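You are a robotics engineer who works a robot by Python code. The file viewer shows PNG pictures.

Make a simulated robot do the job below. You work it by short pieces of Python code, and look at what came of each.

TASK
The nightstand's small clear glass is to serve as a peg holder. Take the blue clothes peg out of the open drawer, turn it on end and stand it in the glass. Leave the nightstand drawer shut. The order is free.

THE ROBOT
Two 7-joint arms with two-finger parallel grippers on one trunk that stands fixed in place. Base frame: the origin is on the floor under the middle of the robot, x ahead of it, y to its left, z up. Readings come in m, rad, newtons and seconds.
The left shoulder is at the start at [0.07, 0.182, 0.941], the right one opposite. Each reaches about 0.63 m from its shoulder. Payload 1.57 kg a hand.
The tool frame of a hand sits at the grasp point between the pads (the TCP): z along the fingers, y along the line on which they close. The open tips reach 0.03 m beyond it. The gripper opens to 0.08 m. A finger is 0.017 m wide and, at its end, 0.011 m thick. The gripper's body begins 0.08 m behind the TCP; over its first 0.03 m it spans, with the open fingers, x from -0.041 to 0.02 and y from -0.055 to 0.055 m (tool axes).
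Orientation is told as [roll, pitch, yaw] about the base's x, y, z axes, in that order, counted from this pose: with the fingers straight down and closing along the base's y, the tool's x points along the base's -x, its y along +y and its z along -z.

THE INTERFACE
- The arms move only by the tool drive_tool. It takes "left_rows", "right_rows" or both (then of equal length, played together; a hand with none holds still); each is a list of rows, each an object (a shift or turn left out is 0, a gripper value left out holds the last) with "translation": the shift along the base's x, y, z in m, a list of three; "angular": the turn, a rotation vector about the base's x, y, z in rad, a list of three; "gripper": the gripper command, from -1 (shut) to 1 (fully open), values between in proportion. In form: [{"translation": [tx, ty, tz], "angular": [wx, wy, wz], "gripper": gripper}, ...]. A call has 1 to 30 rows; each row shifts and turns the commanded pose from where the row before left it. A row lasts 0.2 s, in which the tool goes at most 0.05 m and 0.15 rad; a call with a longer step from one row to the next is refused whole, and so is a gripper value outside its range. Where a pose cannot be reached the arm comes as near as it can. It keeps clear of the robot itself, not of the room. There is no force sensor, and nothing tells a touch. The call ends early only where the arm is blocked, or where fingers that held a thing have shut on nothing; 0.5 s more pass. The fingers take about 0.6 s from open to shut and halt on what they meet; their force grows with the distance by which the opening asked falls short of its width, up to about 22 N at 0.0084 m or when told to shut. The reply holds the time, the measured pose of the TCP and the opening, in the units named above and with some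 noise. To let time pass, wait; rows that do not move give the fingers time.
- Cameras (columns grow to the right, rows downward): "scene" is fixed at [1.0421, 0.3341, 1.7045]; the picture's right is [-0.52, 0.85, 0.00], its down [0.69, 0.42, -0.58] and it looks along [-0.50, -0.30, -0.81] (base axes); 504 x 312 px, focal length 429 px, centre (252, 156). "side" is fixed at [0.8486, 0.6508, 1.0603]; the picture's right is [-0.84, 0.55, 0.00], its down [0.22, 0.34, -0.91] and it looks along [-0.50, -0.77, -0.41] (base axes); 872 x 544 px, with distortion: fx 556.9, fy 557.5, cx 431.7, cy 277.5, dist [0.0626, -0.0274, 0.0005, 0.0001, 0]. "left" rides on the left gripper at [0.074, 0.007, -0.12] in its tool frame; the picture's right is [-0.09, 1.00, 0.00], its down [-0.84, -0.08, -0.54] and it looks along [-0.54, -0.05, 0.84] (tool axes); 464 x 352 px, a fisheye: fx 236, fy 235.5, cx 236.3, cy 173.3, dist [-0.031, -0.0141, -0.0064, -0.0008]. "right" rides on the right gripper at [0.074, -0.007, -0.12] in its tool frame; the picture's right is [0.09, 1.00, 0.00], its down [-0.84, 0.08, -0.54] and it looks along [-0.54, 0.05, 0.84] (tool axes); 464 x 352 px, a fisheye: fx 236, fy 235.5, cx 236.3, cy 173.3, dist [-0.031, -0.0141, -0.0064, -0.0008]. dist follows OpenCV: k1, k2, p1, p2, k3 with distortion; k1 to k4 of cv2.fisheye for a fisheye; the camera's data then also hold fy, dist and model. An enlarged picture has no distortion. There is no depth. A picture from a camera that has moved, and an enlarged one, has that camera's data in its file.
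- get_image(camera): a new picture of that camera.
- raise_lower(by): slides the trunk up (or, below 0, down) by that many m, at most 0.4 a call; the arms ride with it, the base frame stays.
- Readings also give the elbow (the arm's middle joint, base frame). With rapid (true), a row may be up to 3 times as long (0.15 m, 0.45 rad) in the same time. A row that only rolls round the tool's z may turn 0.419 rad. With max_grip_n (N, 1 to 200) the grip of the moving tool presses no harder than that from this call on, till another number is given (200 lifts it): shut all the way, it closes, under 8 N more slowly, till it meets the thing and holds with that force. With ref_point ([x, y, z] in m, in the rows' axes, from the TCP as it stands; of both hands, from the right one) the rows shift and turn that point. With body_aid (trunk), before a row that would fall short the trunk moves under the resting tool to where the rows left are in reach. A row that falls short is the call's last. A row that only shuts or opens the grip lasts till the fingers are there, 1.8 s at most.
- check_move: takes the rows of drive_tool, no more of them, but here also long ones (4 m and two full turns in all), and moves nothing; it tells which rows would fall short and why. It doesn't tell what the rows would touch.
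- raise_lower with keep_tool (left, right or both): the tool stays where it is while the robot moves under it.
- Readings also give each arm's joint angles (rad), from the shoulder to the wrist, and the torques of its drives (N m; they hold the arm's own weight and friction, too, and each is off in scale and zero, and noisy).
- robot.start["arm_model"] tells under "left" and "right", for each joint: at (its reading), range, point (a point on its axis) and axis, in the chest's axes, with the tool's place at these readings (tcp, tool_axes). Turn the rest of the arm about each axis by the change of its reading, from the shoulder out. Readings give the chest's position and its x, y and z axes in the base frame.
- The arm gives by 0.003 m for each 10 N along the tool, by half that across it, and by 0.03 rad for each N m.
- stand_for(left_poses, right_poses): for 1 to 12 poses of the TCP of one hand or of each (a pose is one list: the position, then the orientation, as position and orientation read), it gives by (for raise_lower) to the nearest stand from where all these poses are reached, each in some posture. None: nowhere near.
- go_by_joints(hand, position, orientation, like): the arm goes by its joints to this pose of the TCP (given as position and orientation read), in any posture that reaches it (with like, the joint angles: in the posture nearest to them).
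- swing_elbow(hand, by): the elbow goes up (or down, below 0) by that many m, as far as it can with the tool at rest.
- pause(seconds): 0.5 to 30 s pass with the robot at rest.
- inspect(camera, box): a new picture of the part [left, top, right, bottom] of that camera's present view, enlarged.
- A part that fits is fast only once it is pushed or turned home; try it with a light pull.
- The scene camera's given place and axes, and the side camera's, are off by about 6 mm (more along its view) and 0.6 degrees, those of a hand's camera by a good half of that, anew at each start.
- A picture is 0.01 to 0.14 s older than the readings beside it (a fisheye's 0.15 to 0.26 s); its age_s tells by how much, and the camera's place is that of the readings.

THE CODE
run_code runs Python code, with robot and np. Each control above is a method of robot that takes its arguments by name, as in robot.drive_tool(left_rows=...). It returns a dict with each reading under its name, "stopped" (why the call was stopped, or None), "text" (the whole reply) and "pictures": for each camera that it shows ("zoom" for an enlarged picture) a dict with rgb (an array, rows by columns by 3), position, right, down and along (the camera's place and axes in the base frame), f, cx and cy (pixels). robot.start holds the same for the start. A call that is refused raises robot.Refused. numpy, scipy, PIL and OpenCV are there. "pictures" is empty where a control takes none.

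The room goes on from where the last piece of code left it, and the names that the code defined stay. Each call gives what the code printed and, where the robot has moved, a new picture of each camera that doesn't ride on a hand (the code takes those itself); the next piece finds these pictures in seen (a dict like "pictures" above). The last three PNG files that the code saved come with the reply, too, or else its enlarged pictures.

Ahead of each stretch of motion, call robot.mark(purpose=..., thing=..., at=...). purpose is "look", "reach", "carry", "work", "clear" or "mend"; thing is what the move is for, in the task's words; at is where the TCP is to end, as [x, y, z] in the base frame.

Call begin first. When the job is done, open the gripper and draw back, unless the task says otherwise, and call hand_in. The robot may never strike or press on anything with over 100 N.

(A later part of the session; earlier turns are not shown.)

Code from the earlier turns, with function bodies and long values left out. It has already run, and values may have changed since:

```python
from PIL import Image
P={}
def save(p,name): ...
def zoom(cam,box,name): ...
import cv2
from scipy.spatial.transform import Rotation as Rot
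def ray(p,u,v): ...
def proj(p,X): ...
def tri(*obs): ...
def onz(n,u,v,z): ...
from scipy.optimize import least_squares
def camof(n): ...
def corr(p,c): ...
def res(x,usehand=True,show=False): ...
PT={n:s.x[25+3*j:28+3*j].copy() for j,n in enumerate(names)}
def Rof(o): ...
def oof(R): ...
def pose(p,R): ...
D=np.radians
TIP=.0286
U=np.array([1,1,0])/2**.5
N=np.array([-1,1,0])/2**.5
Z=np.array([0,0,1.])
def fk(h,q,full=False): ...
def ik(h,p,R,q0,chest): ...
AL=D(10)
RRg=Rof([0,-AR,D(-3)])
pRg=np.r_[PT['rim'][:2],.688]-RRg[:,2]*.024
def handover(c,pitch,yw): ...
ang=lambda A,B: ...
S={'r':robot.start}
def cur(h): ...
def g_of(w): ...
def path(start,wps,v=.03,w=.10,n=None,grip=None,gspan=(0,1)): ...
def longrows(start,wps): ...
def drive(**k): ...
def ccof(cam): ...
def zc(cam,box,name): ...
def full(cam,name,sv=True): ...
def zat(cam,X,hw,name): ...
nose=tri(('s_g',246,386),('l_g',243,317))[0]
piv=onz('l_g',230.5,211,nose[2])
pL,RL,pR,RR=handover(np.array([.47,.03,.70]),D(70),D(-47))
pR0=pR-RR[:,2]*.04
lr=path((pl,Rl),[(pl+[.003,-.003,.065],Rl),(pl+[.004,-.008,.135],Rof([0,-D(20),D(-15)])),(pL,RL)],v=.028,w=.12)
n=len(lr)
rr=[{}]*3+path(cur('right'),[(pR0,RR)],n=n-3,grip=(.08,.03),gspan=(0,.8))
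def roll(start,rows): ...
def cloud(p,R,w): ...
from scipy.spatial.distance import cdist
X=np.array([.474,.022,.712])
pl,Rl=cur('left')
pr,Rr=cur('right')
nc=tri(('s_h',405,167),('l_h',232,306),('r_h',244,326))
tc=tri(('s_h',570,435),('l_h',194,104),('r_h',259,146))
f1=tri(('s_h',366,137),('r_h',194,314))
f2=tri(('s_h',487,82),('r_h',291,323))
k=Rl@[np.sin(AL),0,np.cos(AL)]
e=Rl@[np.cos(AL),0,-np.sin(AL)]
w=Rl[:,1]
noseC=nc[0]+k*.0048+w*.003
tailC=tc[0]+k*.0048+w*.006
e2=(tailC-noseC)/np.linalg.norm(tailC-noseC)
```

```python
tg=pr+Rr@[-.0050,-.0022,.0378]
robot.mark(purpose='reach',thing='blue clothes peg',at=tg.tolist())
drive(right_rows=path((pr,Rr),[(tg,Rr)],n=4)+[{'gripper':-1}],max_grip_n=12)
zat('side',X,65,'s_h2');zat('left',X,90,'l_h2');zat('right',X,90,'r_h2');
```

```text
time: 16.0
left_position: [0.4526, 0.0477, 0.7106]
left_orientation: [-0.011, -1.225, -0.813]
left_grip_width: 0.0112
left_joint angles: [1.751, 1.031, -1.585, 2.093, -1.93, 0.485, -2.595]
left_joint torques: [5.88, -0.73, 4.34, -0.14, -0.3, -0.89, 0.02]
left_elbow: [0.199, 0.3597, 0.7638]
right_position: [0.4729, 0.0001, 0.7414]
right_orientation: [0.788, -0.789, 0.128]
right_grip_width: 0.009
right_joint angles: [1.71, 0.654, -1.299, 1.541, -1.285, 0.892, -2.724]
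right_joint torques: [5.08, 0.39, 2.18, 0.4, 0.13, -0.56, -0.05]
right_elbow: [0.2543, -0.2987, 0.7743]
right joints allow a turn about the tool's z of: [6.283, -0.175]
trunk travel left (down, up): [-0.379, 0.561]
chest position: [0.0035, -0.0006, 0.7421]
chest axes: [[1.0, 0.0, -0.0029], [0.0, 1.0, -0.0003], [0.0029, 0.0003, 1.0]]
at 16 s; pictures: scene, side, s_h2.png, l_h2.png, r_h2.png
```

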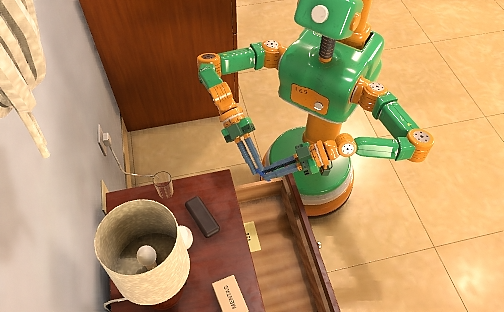

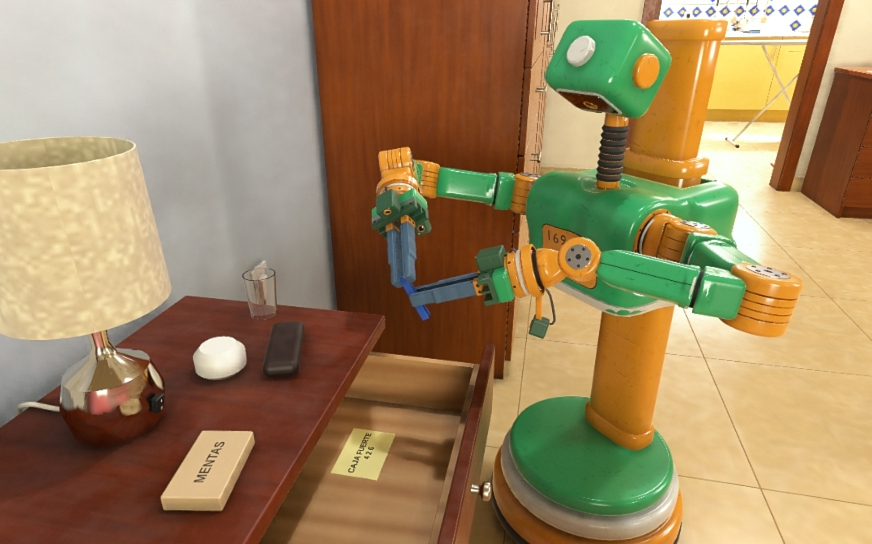

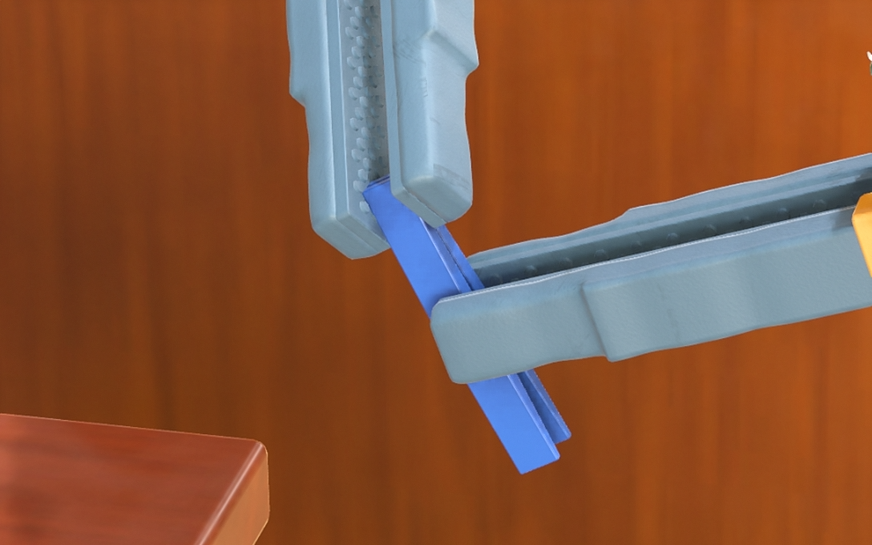

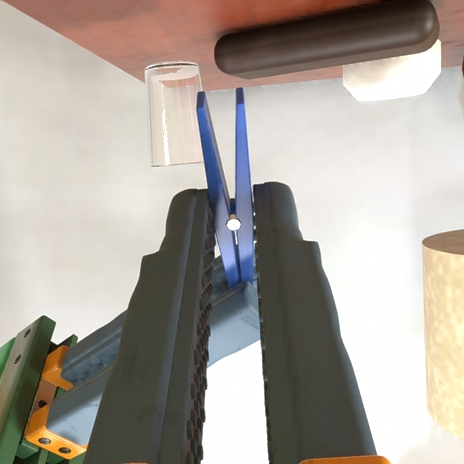

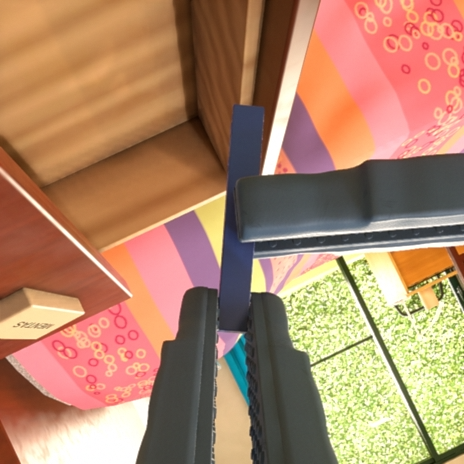

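```python
pl,Rl=cur('left');pr,Rr=cur('right')
for uu,z,pi,yw in[(.47,.55,55,-35),(.47,.55,50,-35),(.47,.55,55,-25),(.45,.55,55,-35),(.43,.55,55,-45),(.43,.55,50,-40),(.45,.55,50,-30)]:
    R=Rof([0,-D(pi),D(yw)]);p1=U*uu+N*(-.402)+Z*z-R[:,2]*TIP;p0=p1+N*.235
    print(uu,z,pi,yw,np.linalg.norm(p1-R[:,2]*.21-[.071,.182,.74]).round(3),robot.check_move(left_rows=longrows((pl,Rl),[(pl-Rl[:,2]*.03,Rl),(p0+Z*.07,R),(p0,R),(p1,R)]))['text'])
```

```text
0.47 0.55 55 -35 0.39 left hand would fall short: row 2, 3, 4 (row 2: joint 7 at its end (1 is at the shoulder); short by 0.092 m and 0.175 rad; another posture of the arm reaches the last pose; with body_aid the robot looks for a place from which the rows are in reach)
0.47 0.55 50 -35 0.399 left hand would fall short: row 2, 3, 4 (row 2: joint 7 at its end (1 is at the shoulder); short by 0.091 m and 0.209 rad; another posture of the arm reaches the last pose; with body_aid the robot looks for a place from which the rows are in reach)
0.47 0.55 55 -25 0.376 every row is in reach
0.45 0.55 55 -35 0.377 left hand would fall short: row 2, 3 (row 2: joint 7 at its end (1 is at the shoulder); short by 0.055 m and 0.105 rad; another posture of the arm reaches the last pose; with body_aid the robot looks for a place from which the rows are in reach)
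0.43 0.55 55 -45 0.384 left hand would fall short: row 2, 3, 4 (row 2: joint 7 at its end (1 is at the shoulder); short by 0.107 m and 0.175 rad; another posture of the arm reaches the last pose; with body_aid the robot looks for a place from which the rows are in reach)
0.43 0.55 50 -40 0.382 left hand would fall short: row 2, 3, 4 (row 2: joint 7 at its end (1 is at the shoulder); short by 0.071 m and 0.157 rad; another posture of the arm reaches the last pose; with body_aid the robot looks for a place from which the rows are in reach)
0.45 0.55 50 -30 0.379 every row is in reach
at 16 s; pictures: scene, side
```

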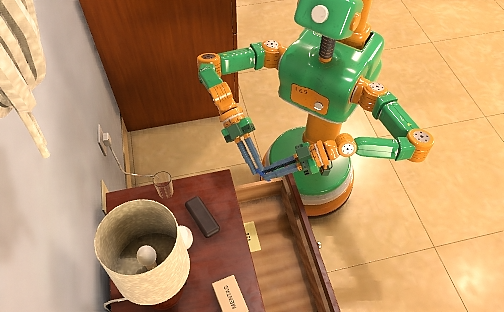

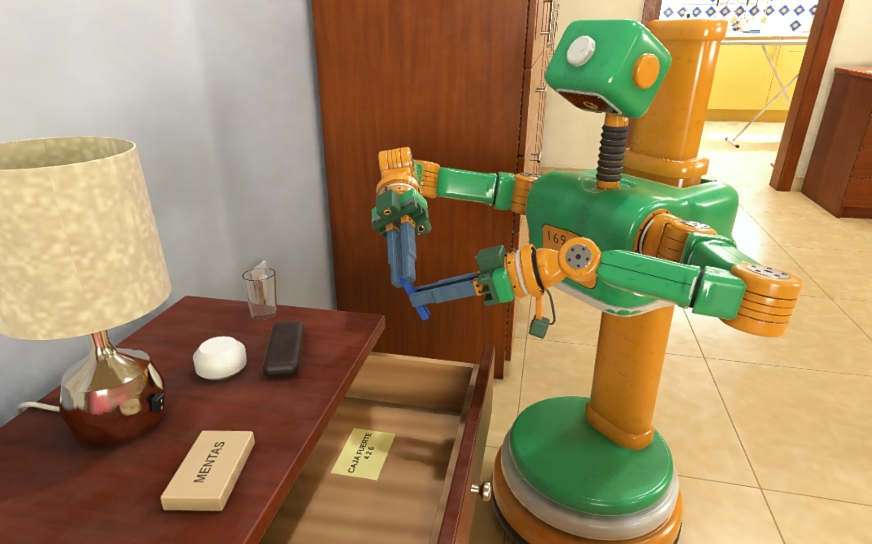

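```python
RLd=Rof([0,-D(55),D(-25)]);pd1=U*.47+N*(-.402)+Z*.55-RLd[:,2]*TIP;pd0=pd1+N*.235
tail_t=np.array([.0578,0,.0596]);RRg=Rof([0,-D(55.5),D(-3)])
G=np.array([.6235,-.2110,.6860])
pH=G+[.0015,0,.017]-RRg@tail_t
lb=pl-Rl[:,2]*.025
r1=[{'gripper':g_of(.028)}]+path((pl,Rl),[(lb,Rl)],n=2)
lr=path((lb,Rl),[(pd0+Z*.075-N*.01,RLd),(pd0,RLd)],n=15,v=.03,grip=(.028,0),gspan=(.3,.9))
mid=Rot.from_rotvec(Rot.from_matrix(RRg@Rr.T).as_rotvec()*.72).as_matrix()@Rr
pm=pr+(pH-pr)*.72;pm[2]=pH[2]+.002
rr=path((pr,Rr),[(pm,mid),(pH,RRg)],n=15)
print(np.array([p+R@tail_t for p,R in roll((pr,Rr),rr)]).round(3))
print(np.array([[(p+R[:,2]*TIP)@N,(p+R[:,2]*TIP)[2]] for p,R in roll((lb,Rl),lr)]).round(3).tolist())
t=robot.check_move(left_rows=r1+lr,right_rows=[{}]*3+rr)['text'];print(t)
if t.startswith('every'):
    robot.mark(purpose='carry',thing='blue clothes peg',at=pH.tolist())
    drive(left_rows=r1+lr,right_rows=[{}]*3+rr)
    zat('side',G+Z*.01,90,'s_v');zat('right',G,110,'r_v');zat('scene',G+Z*.01,48,'c_v')
```

```text
[[ 0.46   0.036  0.672]
 [ 0.468  0.025  0.676]
 [ 0.481  0.008  0.682]
 [ 0.496 -0.011  0.688]
 [ 0.51  -0.031  0.693]
 [ 0.524 -0.051  0.697]
 [ 0.538 -0.071  0.701]
 [ 0.552 -0.091  0.703]
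 [ 0.565 -0.112  0.705]
 [ 0.578 -0.133  0.705]
 [ 0.591 -0.154  0.705]
 [ 0.604 -0.175  0.705]
 [ 0.615 -0.194  0.704]
 [ 0.622 -0.206  0.703]
 [ 0.625 -0.211  0.703]]
[[-0.285, 0.709], [-0.273, 0.706], [-0.256, 0.701], [-0.238, 0.693], [-0.222, 0.684], [-0.208, 0.673], [-0.196, 0.662], [-0.187, 0.649], [-0.18, 0.637], [-0.177, 0.624], [-0.174, 0.608], [-0.171, 0.588], [-0.169, 0.568], [-0.167, 0.555], [-0.167, 0.55]]
every row is in reach
time: 20.2
left_position: [0.4281, 0.2241, 0.5665]
left_orientation: [0.002, -0.963, -0.439]
left_grip_width: 0.0
left_joint angles: [1.496, 1.524, -1.765, 2.168, -2.178, 0.438, -2.601]
left_joint torques: [3.76, 0.02, 3.69, 0.84, -0.07, -0.58, -0.05]
left_elbow: [0.1001, 0.4002, 0.7333]
right_position: [0.6086, -0.2105, 0.7826]
right_orientation: [-0.003, -0.968, -0.048]
right_grip_width: 0.009
right_joint angles: [2.004, 0.473, -1.606, 0.88, -1.822, 1.075, -2.625]
right_joint torques: [6.19, -0.12, 1.28, -0.09, -0.44, -0.68, -0.03]
right_elbow: [0.2545, -0.2613, 0.8255]
left joints allow a turn about the tool's z of: [0.349, -5.585]
right joints allow a turn about the tool's z of: [5.76, -0.349]
trunk travel left (down, up): [-0.379, 0.561]
chest position: [0.0034, -0.0003, 0.7424]
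chest axes: [[1.0, 0.0, -0.0028], [0.0, 1.0, -0.0007], [0.0028, 0.0007, 1.0]]
at 20 s; pictures: scene, side, s_v.png, r_v.png, c_v.png
```

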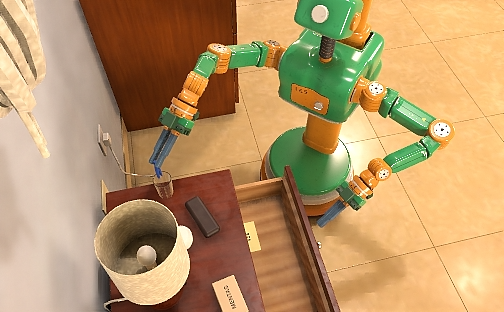

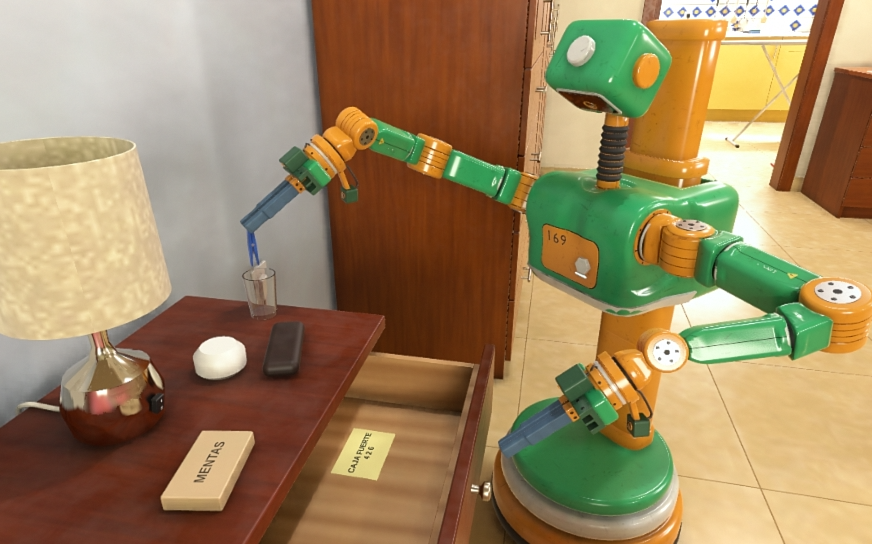

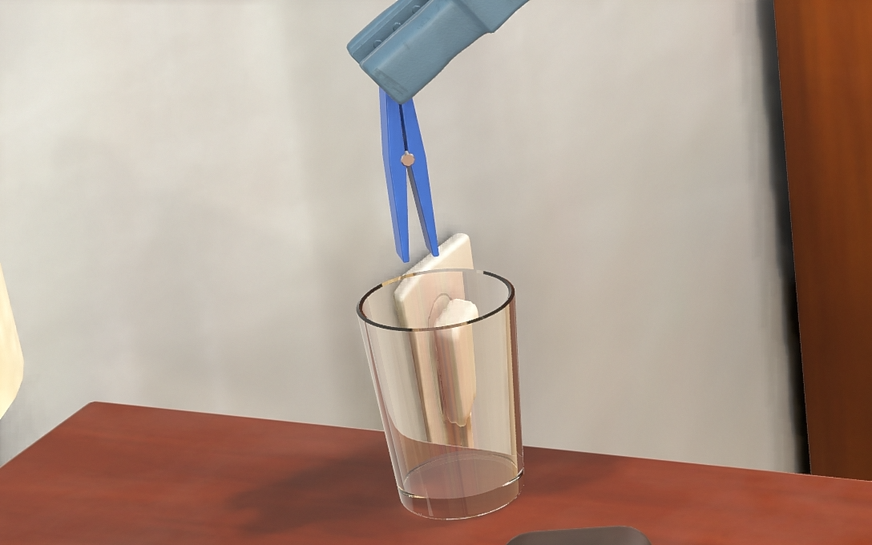

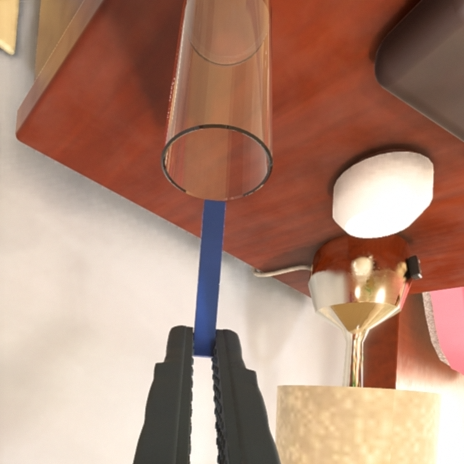

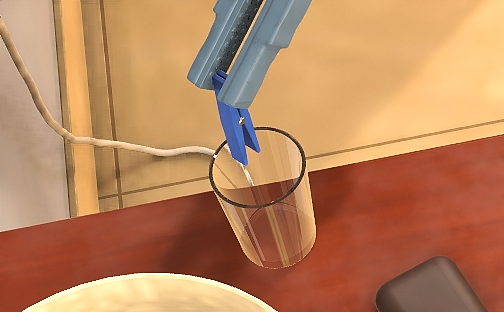

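```python
pr,Rr=cur('right')
t1=tri(('s_v',438.5,255),('r_v',226,200),('c_v',260,151));t2=tri(('s_v',404,263),('c_v',246,165));print(t1,t2,pr+Rr@tail_t)
print('pivot',tri(('s_v',407.5,159),('c_v',242,121)))
rim=[('s_v',357,310),('s_v',515,290),('s_v',420,331),('s_v',455,268.5),('r_v',162,158),('r_v',273,163),('r_v',213,124),('r_v',218,200.5),('c_v',209,174),('c_v',306,161),('c_v',252,208),('c_v',262,126.5)]
def on(n,u,v,z):
    o,d=ray(P[n],u,v);return o+d*(z-o[2])/d[2]
def circ(pts,x0):
    f=lambda x:[(np.linalg.norm(on(n,u,v,x[2])[:2]-x[:2])-x[3])*1000 for n,u,v in pts]
    s=least_squares(f,x0,x_scale=.001);return s.x.round(4),s.fun.round(2)
print(circ(rim,[.623,-.211,.686,.026]))
c=circ(rim,[.623,-.211,.686,.026])[0]
pa=zat('side',[c[0],c[1],.62],35,'s_b');pb=zat('right',[c[0],c[1],.615],38,'r_b')
th=np.linspace(0,2*np.pi,36,endpoint=False)
for p_,nm in((pa,'s_b'),(pb,'r_b')):
    im=p_['rgb'].copy()
    for z,r,col in((.6105,.021,(0,255,0)),(.6185,.020,(0,0,255))):
        for u,v in proj(p_,np.c_[c[0]+r*np.cos(th),c[1]+r*np.sin(th),np.full(36,z)]):cv2.circle(im,(int(u),int(v)),1,col,-1)
    Image.fromarray(im).save(nm+'.png')
```

```text
(array([ 0.621 , -0.2065,  0.7023]), [0.0009, 0.0009, 0.0002]) (array([ 0.6327, -0.2069,  0.703 ]), [0.0003, 0.0003]) [ 0.6248985  -0.21146194  0.70119709]
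pivot (array([ 0.6273, -0.206 ,  0.7394]), [0.0001, 0.0001])
(array([ 0.6228, -0.211 ,  0.6856,  0.026 ]), array([ 0.03, -0.04,  0.11,  0.42,  0.28, -0.6 ,  0.1 , -0.02, -0.53,
        0.4 ,  0.36, -0.5 ]))
at 20 s; pictures: s_b.png, r_b.png
```

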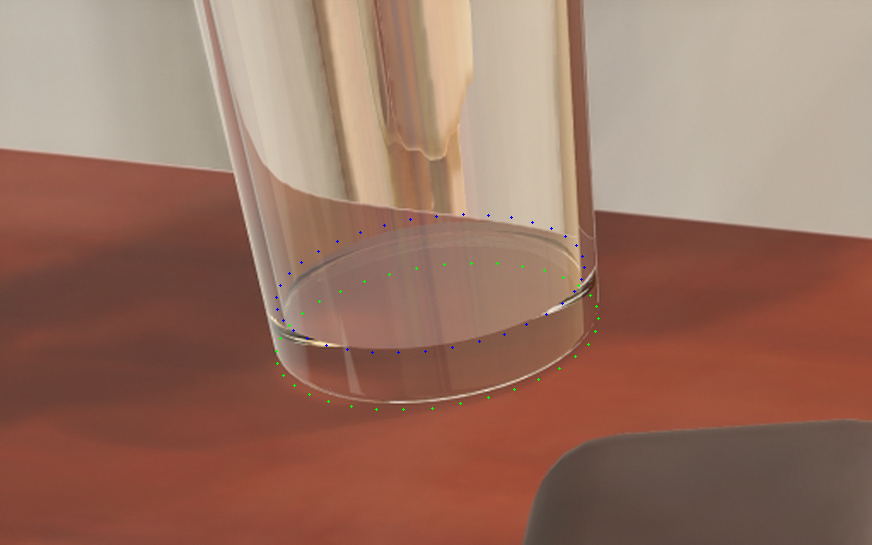

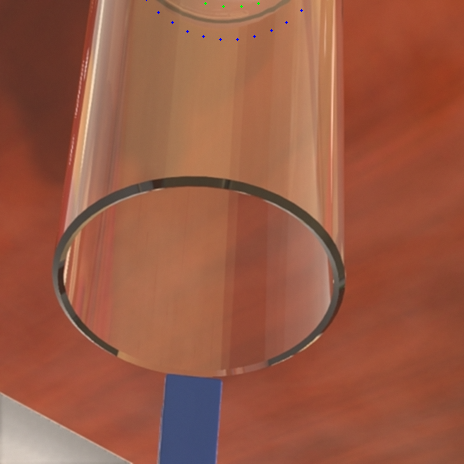

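```python
tg=pr+[-.0027,.0003,-.0826]
robot.mark(purpose='carry',thing='blue clothes peg',at=tg.tolist())
drive(right_rows=path((pr,Rr),[(pr+[-.0027,.0003,-.03],Rr),(tg,Rr)],n=8))
zat('side',G-Z*.025,60,'s_w');zat('right',G-Z*.02,90,'r_w');zat('scene',G-Z*.015,40,'c_w');
```

```text
time: 22.3
left_position: [0.4281, 0.2238, 0.5664]
left_orientation: [0.004, -0.963, -0.439]
left_grip_width: 0.0
left_joint angles: [1.496, 1.522, -1.765, 2.168, -2.18, 0.44, -2.599]
left_joint torques: [3.01, 0.04, 3.48, 0.7, -0.21, -0.63, -0.03]
left_elbow: [0.1001, 0.4002, 0.7333]
right_position: [0.6076, -0.2099, 0.7011]
right_orientation: [0.001, -0.967, -0.046]
right_grip_width: 0.009
right_joint angles: [1.852, 0.634, -1.689, 1.216, -2.023, 0.935, -2.33]
right_joint torques: [6.01, -1.02, 2.04, -0.58, -0.38, -0.42, -0.11]
right_elbow: [0.2517, -0.2956, 0.7888]
right joints allow a turn about the tool's z of: [5.934, -0.698]
trunk travel left (down, up): [-0.379, 0.561]
chest position: [0.0033, -0.0004, 0.7424]
chest axes: [[1.0, 0.0, -0.0027], [0.0, 1.0, -0.0005], [0.0027, 0.0005, 1.0]]
at 22 s; pictures: scene, side, s_w.png, r_w.png, c_w.png
```

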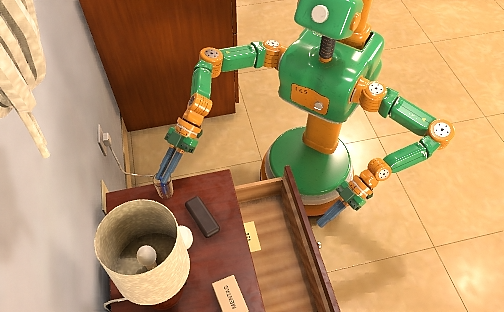

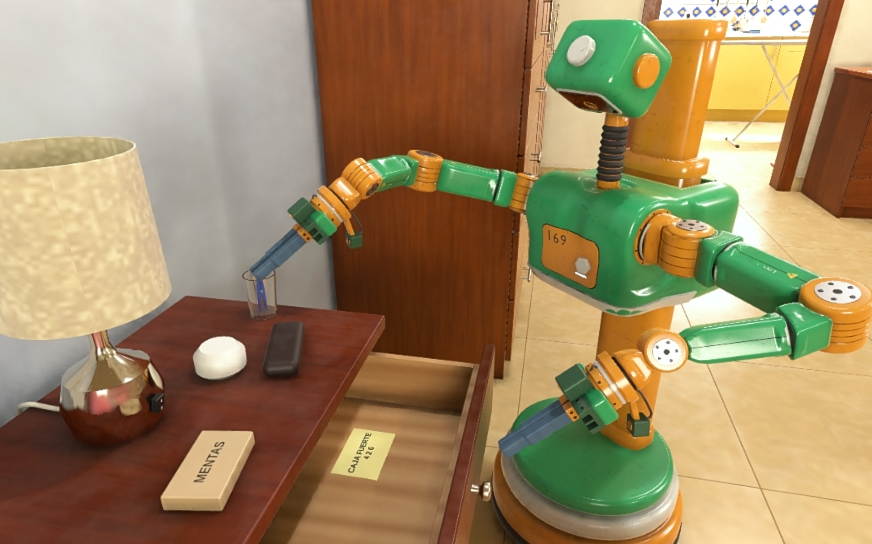

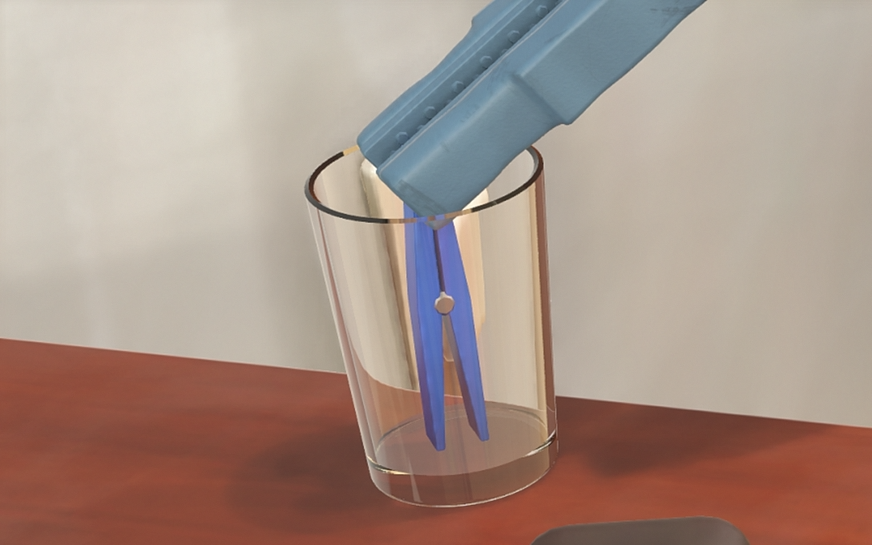

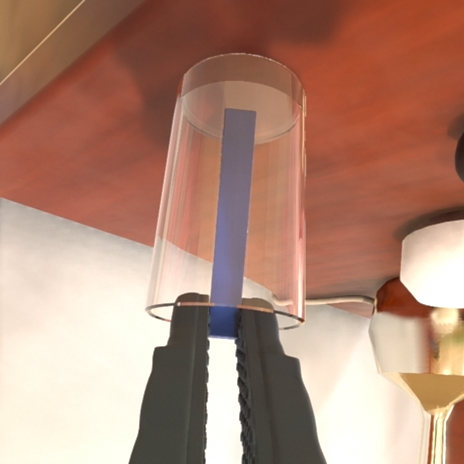

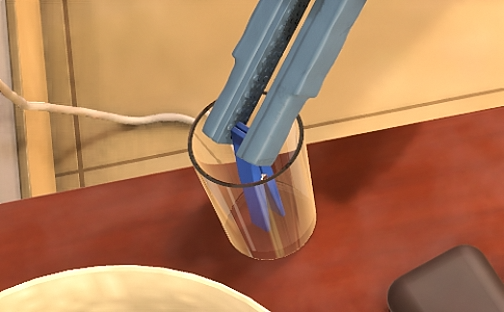

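```python
print(tri(('s_w',489,440),('r_w',256,111),('c_w',284,216)),tri(('s_w',438,451),('c_w',267,232)))
print(circ([('r_w',181,99),('r_w',240,80.5),('r_w',303,110),('r_w',200,86),('s_w',366,459),('s_w',440,476),('s_w',557,434),('s_w',500,466)],[.623,-.211,.618,.021]))
print(circ([('r_w',184,75),('r_w',243,53),('r_w',302,85),('s_w',373,482),('s_w',445,506),('s_w',557,460),('s_w',510,494)],[.623,-.211,.61,.021]))
print(circ([('r_w',145,309),('r_w',305,322),('r_w',226,304.5),('s_w',305,192),('s_w',544,166),('s_w',400,222),('c_w',188,150),('c_w',304,137),('c_w',240,188)],[.623,-.211,.686,.026]))
zat('right',[.6228,-.211,.62],32,'r_w2');zat('side',[.6228,-.211,.62],30,'s_w2');
```

```text
(array([ 0.6182, -0.2057,  0.6171]), [0.0016, 0.0008, 0.0014]) (array([ 0.6307, -0.2048,  0.6197]), [0.0007, 0.0007])
(array([ 0.6218, -0.2118,  0.6201,  0.0231]), array([-1.04,  1.13,  0.43,  0.28,  0.54, -0.1 , -0.58, -0.67]))
(array([ 0.6216, -0.2119,  0.6112,  0.0214]), array([-0.81,  1.42,  0.75,  0.47, -0.12, -0.97, -0.74]))
(array([ 0.622 , -0.2117,  0.6843,  0.0261]), array([-0.61,  1.  ,  0.8 ,  0.8 , -0.76, -2.28, -0.13,  0.2 ,  0.97]))
at 22 s; pictures: r_w2.png, s_w2.png
```

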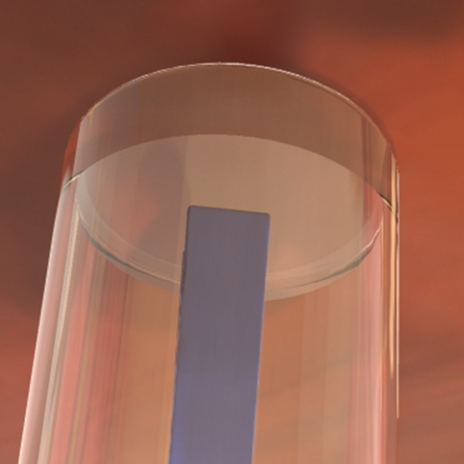

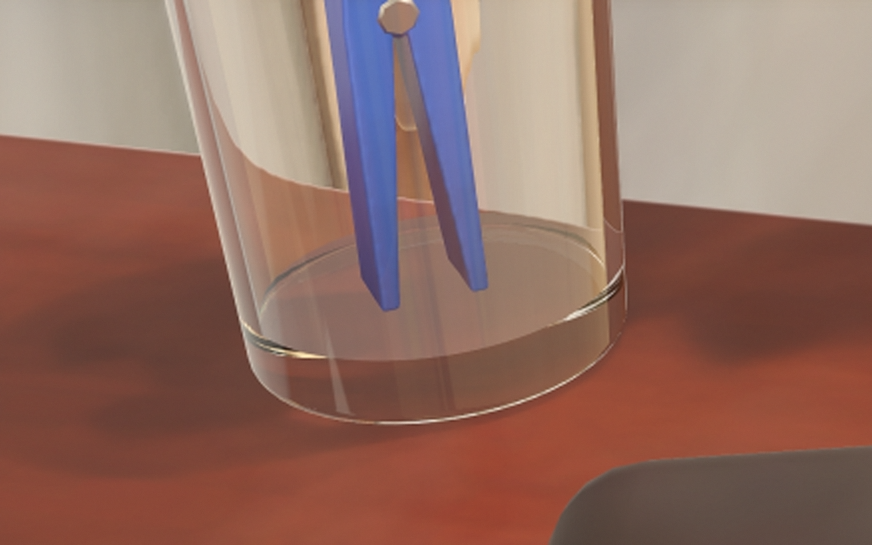

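```python
pr,Rr=cur('right')
robot.mark(purpose='carry',thing='blue clothes peg',at=(pr+[-.0004,-.0003,-.0014]).tolist())
S['r']=robot.drive_tool(right_rows=[{'translation':[-.0004,-.0003,-.0014]}])
pr,Rr=cur('right');print(pr)
tg=pr+[-.085,0,.075]
robot.mark(purpose='clear',thing='blue clothes peg',at=tg.tolist())
rows=[{'gripper':g_of(.0158)},{}]+path((pr,Rr),[(pr+[-.004,0,.026],Rr),(tg,Rr)],n=9,grip=(.0158,.08),gspan=(.5,1))
drive(right_rows=rows)
zat('side',G-Z*.025,60,'s_x');zat('scene',G-Z*.015,40,'c_x');full('left','l_x');
```

```text
[ 0.6045 -0.2096  0.7009]
time: 25.9
left_position: [0.4281, 0.2236, 0.5663]
left_orientation: [0.004, -0.963, -0.44]
left_grip_width: 0.0
left_joint angles: [1.499, 1.522, -1.761, 2.168, -2.169, 0.445, -2.606]
left_joint torques: [3.37, 0.43, 3.56, 0.73, -0.22, -0.6, 0.0]
left_elbow: [0.1005, 0.3982, 0.7331]
right_position: [0.5206, -0.2098, 0.7739]
right_orientation: [0.007, -0.968, -0.051]
right_grip_width: 0.0793
right_joint angles: [2.145, 0.855, -1.665, 1.665, -1.906, 1.241, -2.227]
right_joint torques: [5.42, -0.95, 2.26, -0.83, -0.52, -0.33, -0.02]
right_elbow: [0.2031, -0.3312, 0.8262]
right joints allow a turn about the tool's z of: [5.411, -0.698]
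trunk travel left (down, up): [-0.379, 0.561]
chest position: [0.001, 0.0001, 0.7406]
chest axes: [[1.0, 0.0, -0.0024], [0.0, 1.0, -0.0004], [0.0024, 0.0004, 1.0]]
at 26 s; pictures: scene, side, s_x.png, c_x.png, l_x.png
```

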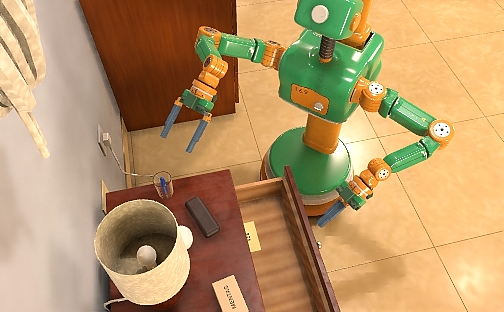

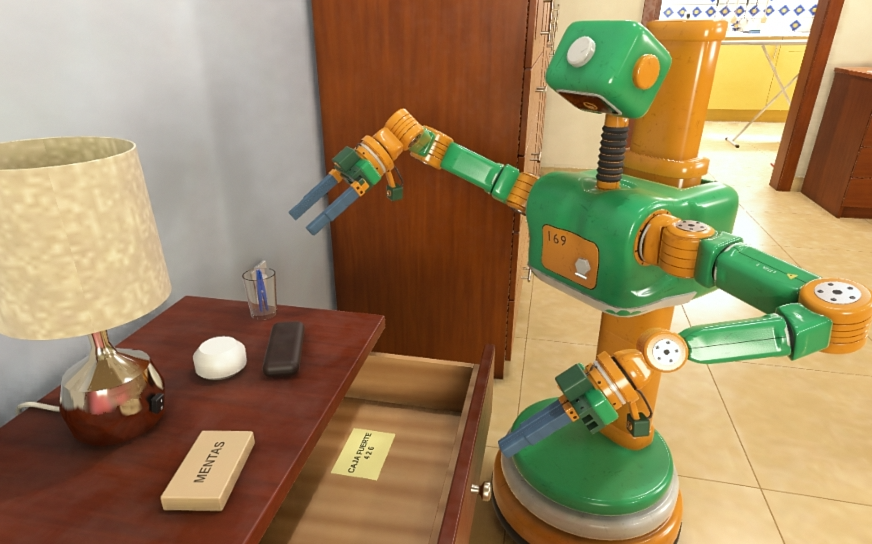

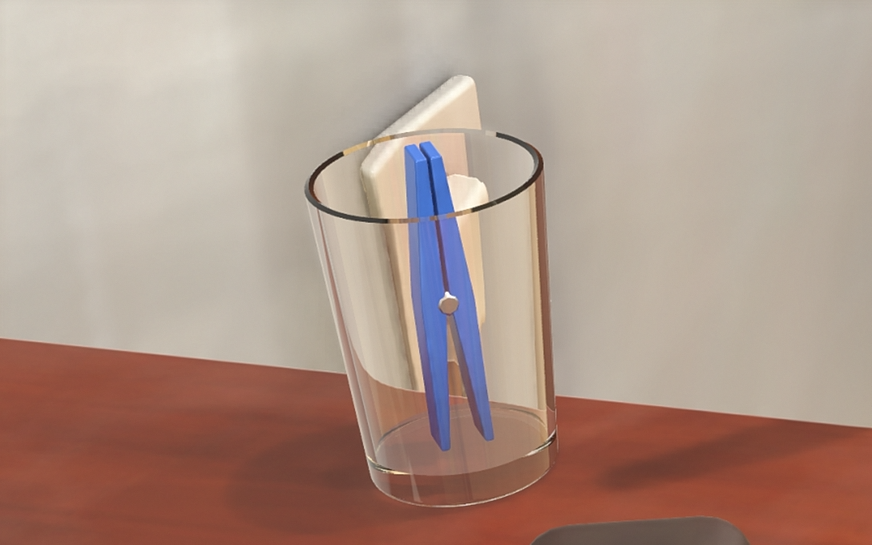

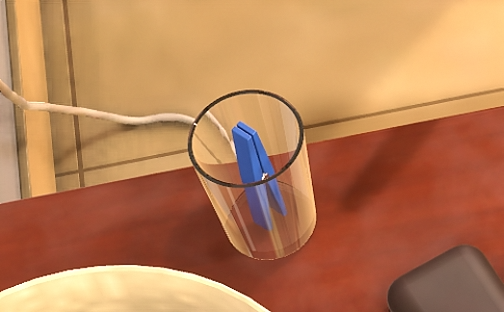

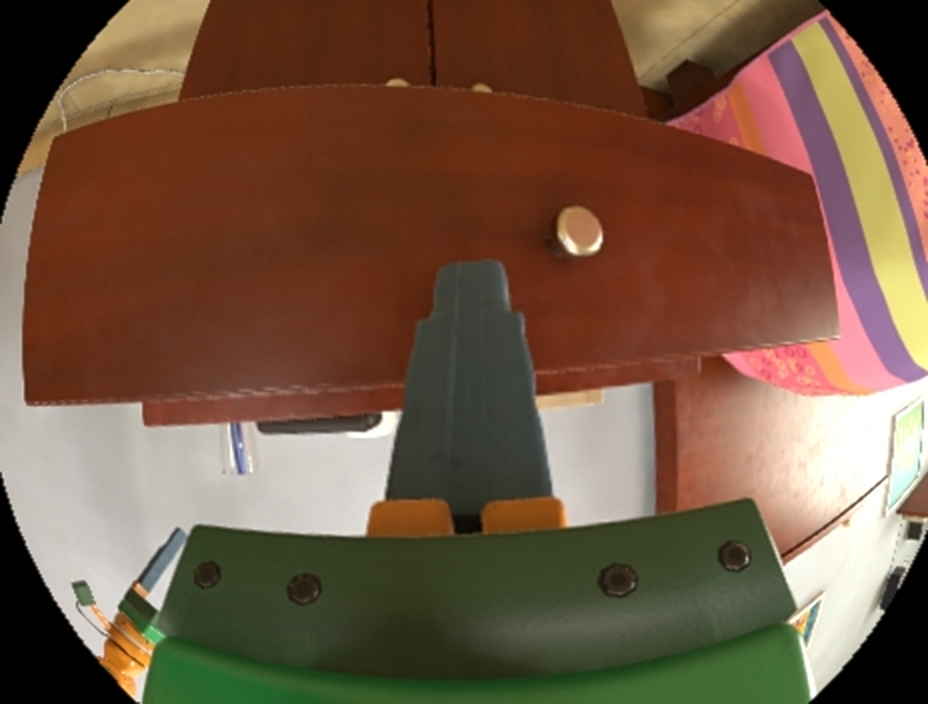

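```python
pl,Rl=cur('left');tg=pl-N*.217
rows=path((pl,Rl),[(tg,Rl)],n=17)
t=robot.check_move(left_rows=rows+[{'translation':(-N*.016).tolist()}])['text'];print(t)
if t.startswith('every'):
    robot.mark(purpose='work',thing='nightstand drawer',at=tg.tolist())
    drive(left_rows=rows)
    zat('side',U*.3-N*.4+Z*.52,110,'s_d');full('left','l_d');zat('left',U*.2625-N*.4+Z*.45,45,'l_d2')
```

```text
every row is in reach
time: 29.6
left_position: [0.5818, 0.0708, 0.5661]
left_orientation: [0.005, -0.961, -0.44]
left_grip_width: 0.0
left_joint angles: [1.532, 0.506, -1.765, 1.311, -2.196, 0.518, -2.346]
left_joint torques: [7.22, 0.21, 3.61, 0.37, -0.29, -0.78, -0.05]
left_elbow: [0.2697, 0.2694, 0.7313]
right_position: [0.5209, -0.2098, 0.7741]
right_orientation: [0.006, -0.967, -0.05]
right_grip_width: 0.0793
right_joint angles: [2.143, 0.855, -1.665, 1.667, -1.909, 1.239, -2.224]
right_joint torques: [5.09, -0.74, 2.15, -0.8, -0.61, -0.45, -0.06]
right_elbow: [0.2049, -0.3338, 0.8284]
left joints allow a turn about the tool's z of: [1.92, -6.283]
trunk travel left (down, up): [-0.379, 0.561]
chest position: [0.0017, -0.0013, 0.7424]
chest axes: [[1.0, 0.0, -0.0026], [0.0, 1.0, 0.0002], [0.0026, -0.0002, 1.0]]
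at 30 s; pictures: scene, side, s_d.png, l_d.png, l_d2.png
```

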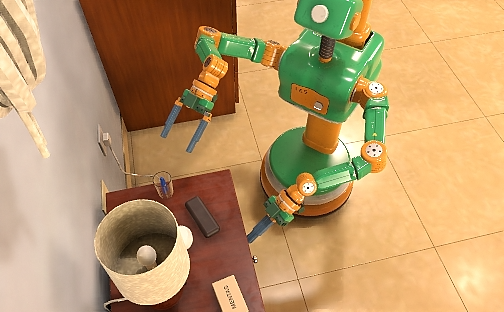

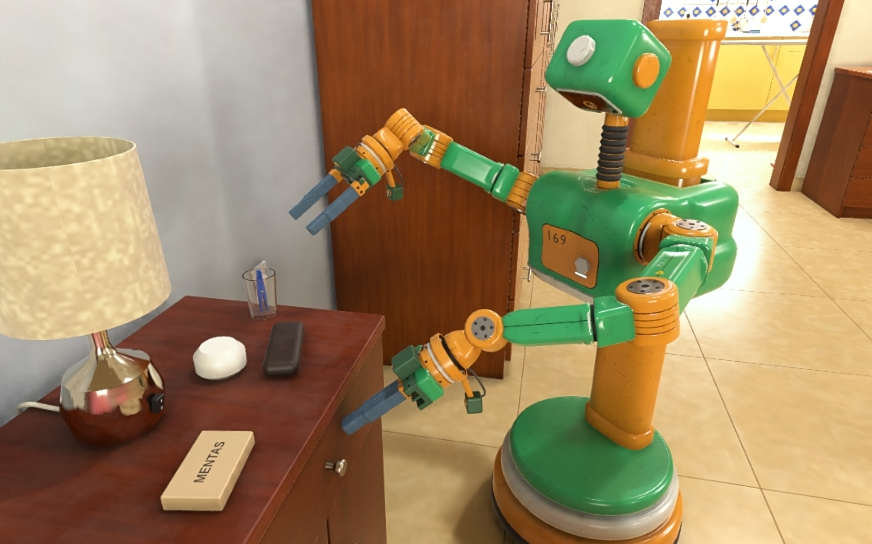

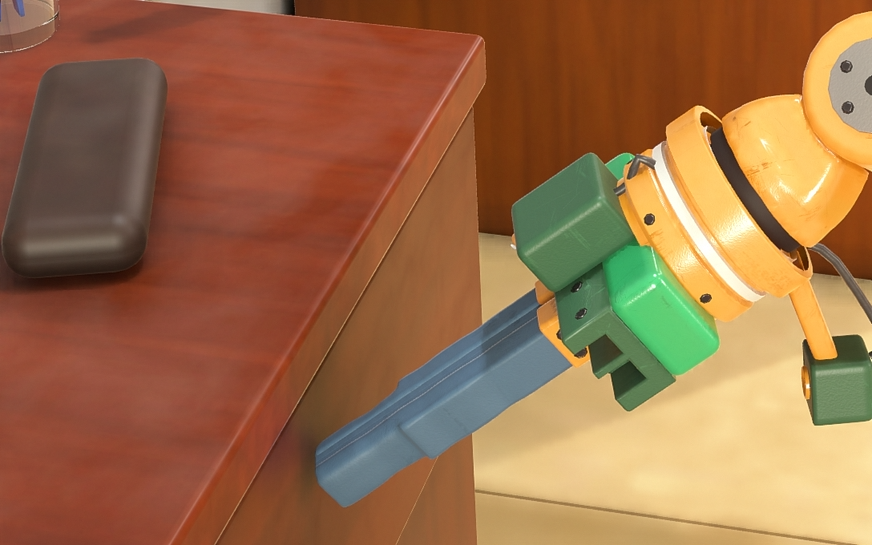

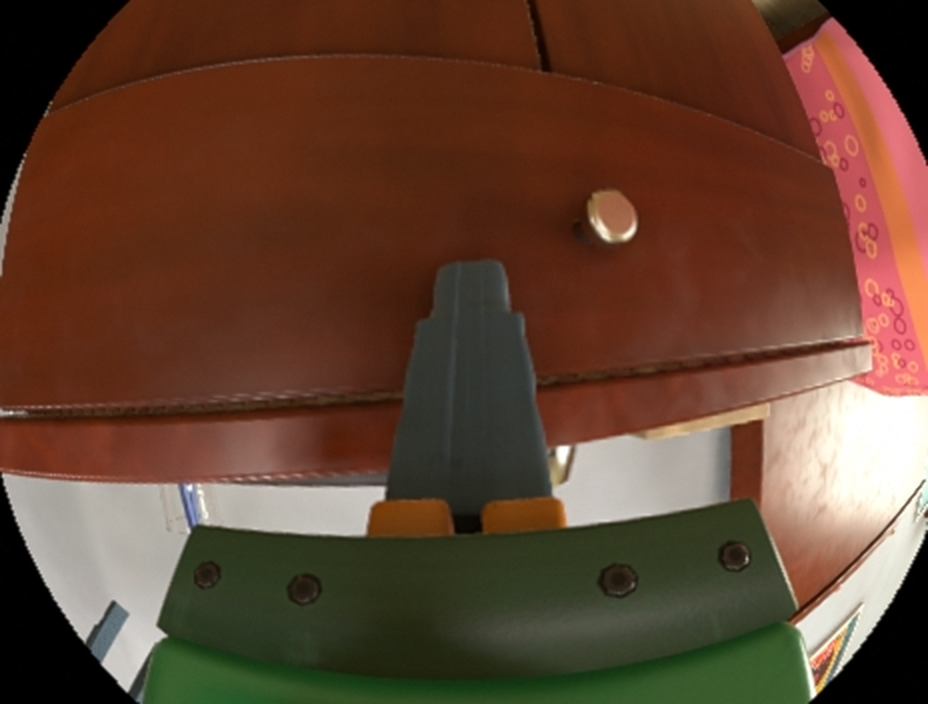

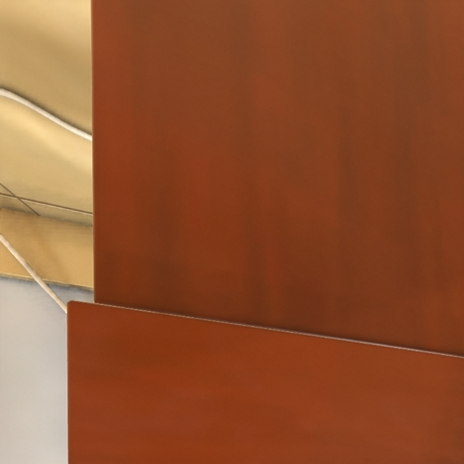

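```python
def onu(n,u,v,uu=.2625):
    o,d=ray(P[n],u,v);X=o+d*(uu-o@U)/(d@U);return round(X@N,4),round(X[2],4)
print(onu('l_d2',67.5,303),onu('l_d2',94,302))
print(onu('s_d',483,355),onu('s_d',473,440))
zat('side',U*.2625-N*.4+Z*.45,35,'s_d2');
```

```text
(np.float64(-0.3907), np.float64(0.4518)) (np.float64(-0.3988), np.float64(0.4431))
(np.float64(-0.392), np.float64(0.4519)) (np.float64(-0.3984), np.float64(0.4031))
at 30 s; pictures: s_d2.png
```

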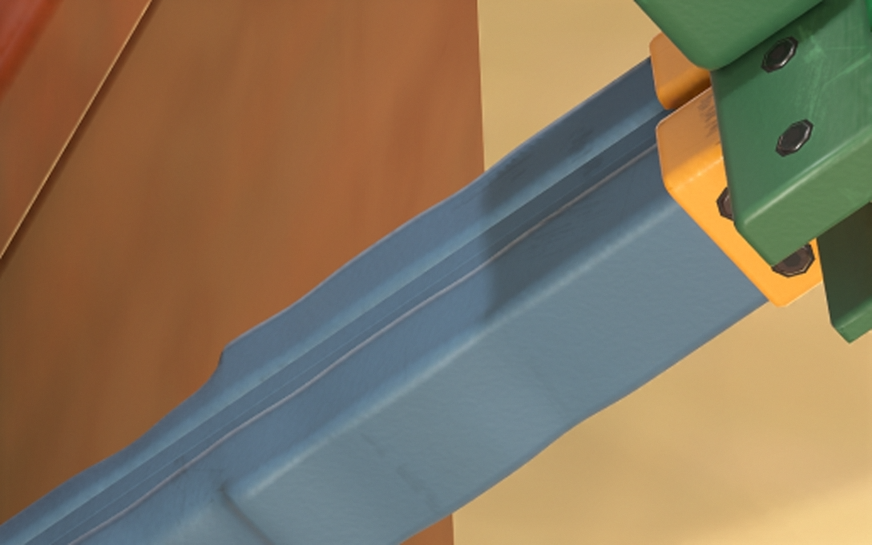

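```python
pl,Rl=cur('left');tg=pl-N*.0098
robot.mark(purpose='work',thing='nightstand drawer',at=tg.tolist())
drive(left_rows=path((pl,Rl),[(tg,Rl)],n=3))
zat('left',U*.2625-N*.4+Z*.45,45,'l_d3');zat('side',U*.45-N*.4+Z*.48,90,'s_d3');
```

```text
time: 30.6
left_position: [0.5869, 0.0648, 0.5663]
left_orientation: [0.005, -0.957, -0.439]
left_grip_width: 0.0
left_joint angles: [1.534, 0.463, -1.772, 1.25, -2.154, 0.508, -2.381]
left_joint torques: [8.4, -1.09, 4.59, 0.25, -0.38, -1.52, -0.02]
left_elbow: [0.2765, 0.2619, 0.7306]
right_position: [0.5198, -0.2097, 0.774]
right_orientation: [0.005, -0.967, -0.05]
right_grip_width: 0.0793
right_joint angles: [2.142, 0.855, -1.665, 1.665, -1.909, 1.239, -2.224]
right_joint torques: [4.58, -1.8, 2.1, -1.08, -0.61, -0.47, -0.07]
right_elbow: [0.2049, -0.3338, 0.8284]
left joints allow a turn about the tool's z of: [1.745, -6.283]
trunk travel left (down, up): [-0.379, 0.561]
chest position: [0.0012, -0.0008, 0.7425]
chest axes: [[1.0, 0.0007, -0.0019], [-0.0007, 1.0, -0.0005], [0.0019, 0.0005, 1.0]]
at 31 s; pictures: scene, side, l_d3.png, s_d3.png
```

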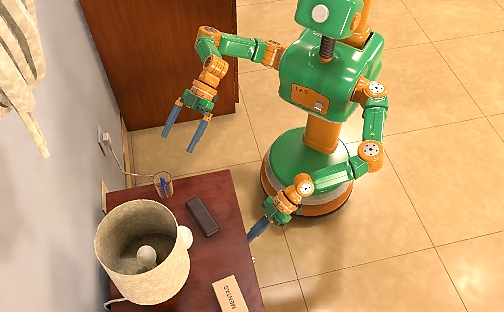

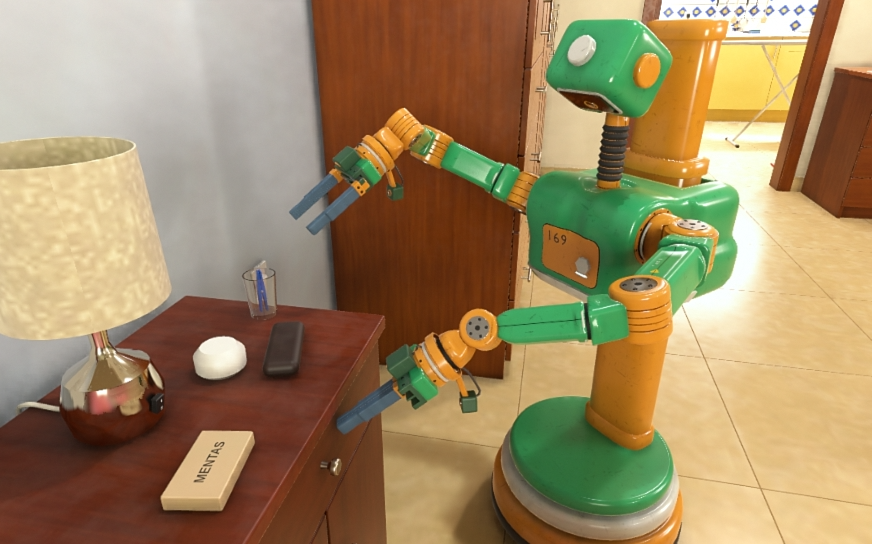

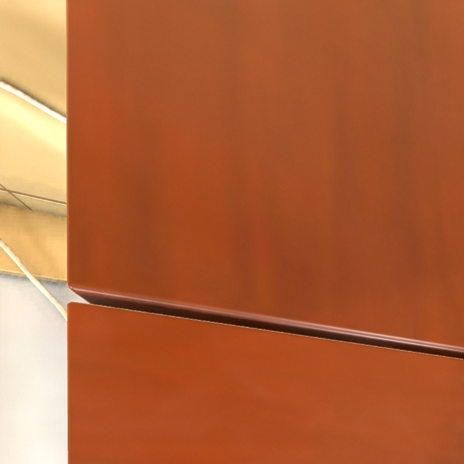

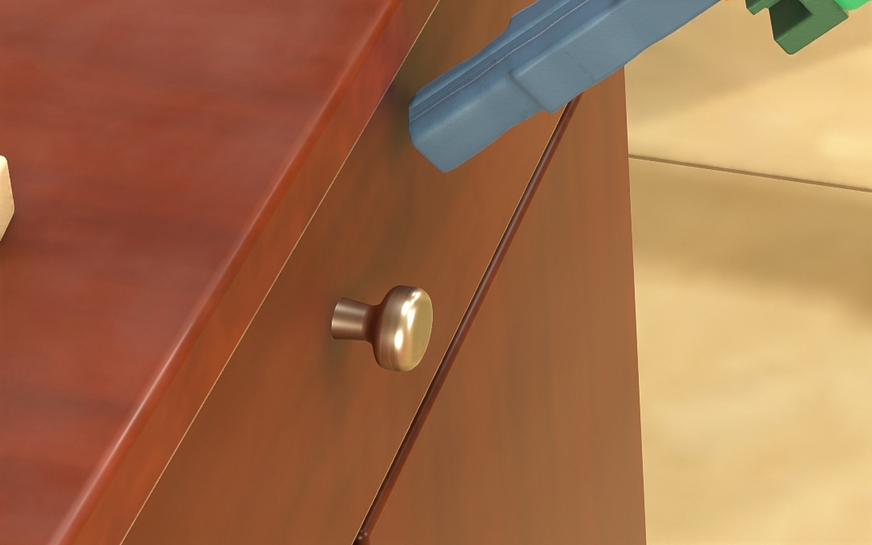

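```python
pl,Rl=cur('left');tg=pl+N*.12+Z*.05
robot.mark(purpose='clear',thing='nightstand drawer',at=tg.tolist())
drive(left_rows=path((pl,Rl),[(tg,Rl)],n=7,grip=(0,.08),gspan=(.45,1)))
zat('side',U*.35-N*.4+Z*.48,110,'s_e');zat('side',G-Z*.025,60,'s_e2');
```

```text
time: 32.3
left_position: [0.5052, 0.1478, 0.6172]
left_orientation: [0.006, -0.964, -0.445]
left_grip_width: 0.08
left_joint angles: [1.702, 1.038, -1.754, 1.908, -2.128, 0.648, -2.4]
left_joint torques: [5.84, -0.64, 3.69, -0.06, -0.23, -0.58, -0.06]
left_elbow: [0.1979, 0.3576, 0.7558]
right_position: [0.5207, -0.2108, 0.7748]
right_orientation: [0.007, -0.967, -0.051]
right_grip_width: 0.0793
right_joint angles: [2.142, 0.859, -1.665, 1.67, -1.909, 1.239, -2.224]
right_joint torques: [5.13, -2.0, 1.95, -0.73, -0.63, -0.38, -0.02]
right_elbow: [0.208, -0.3328, 0.8277]
left joints allow a turn about the tool's z of: [1.222, -6.283]
trunk travel left (down, up): [-0.379, 0.561]
chest position: [0.0019, -0.0011, 0.7424]
chest axes: [[1.0, 0.0, -0.0028], [0.0, 1.0, -0.0001], [0.0028, 0.0001, 1.0]]
at 32 s; pictures: scene, side, s_e.png, s_e2.png
```

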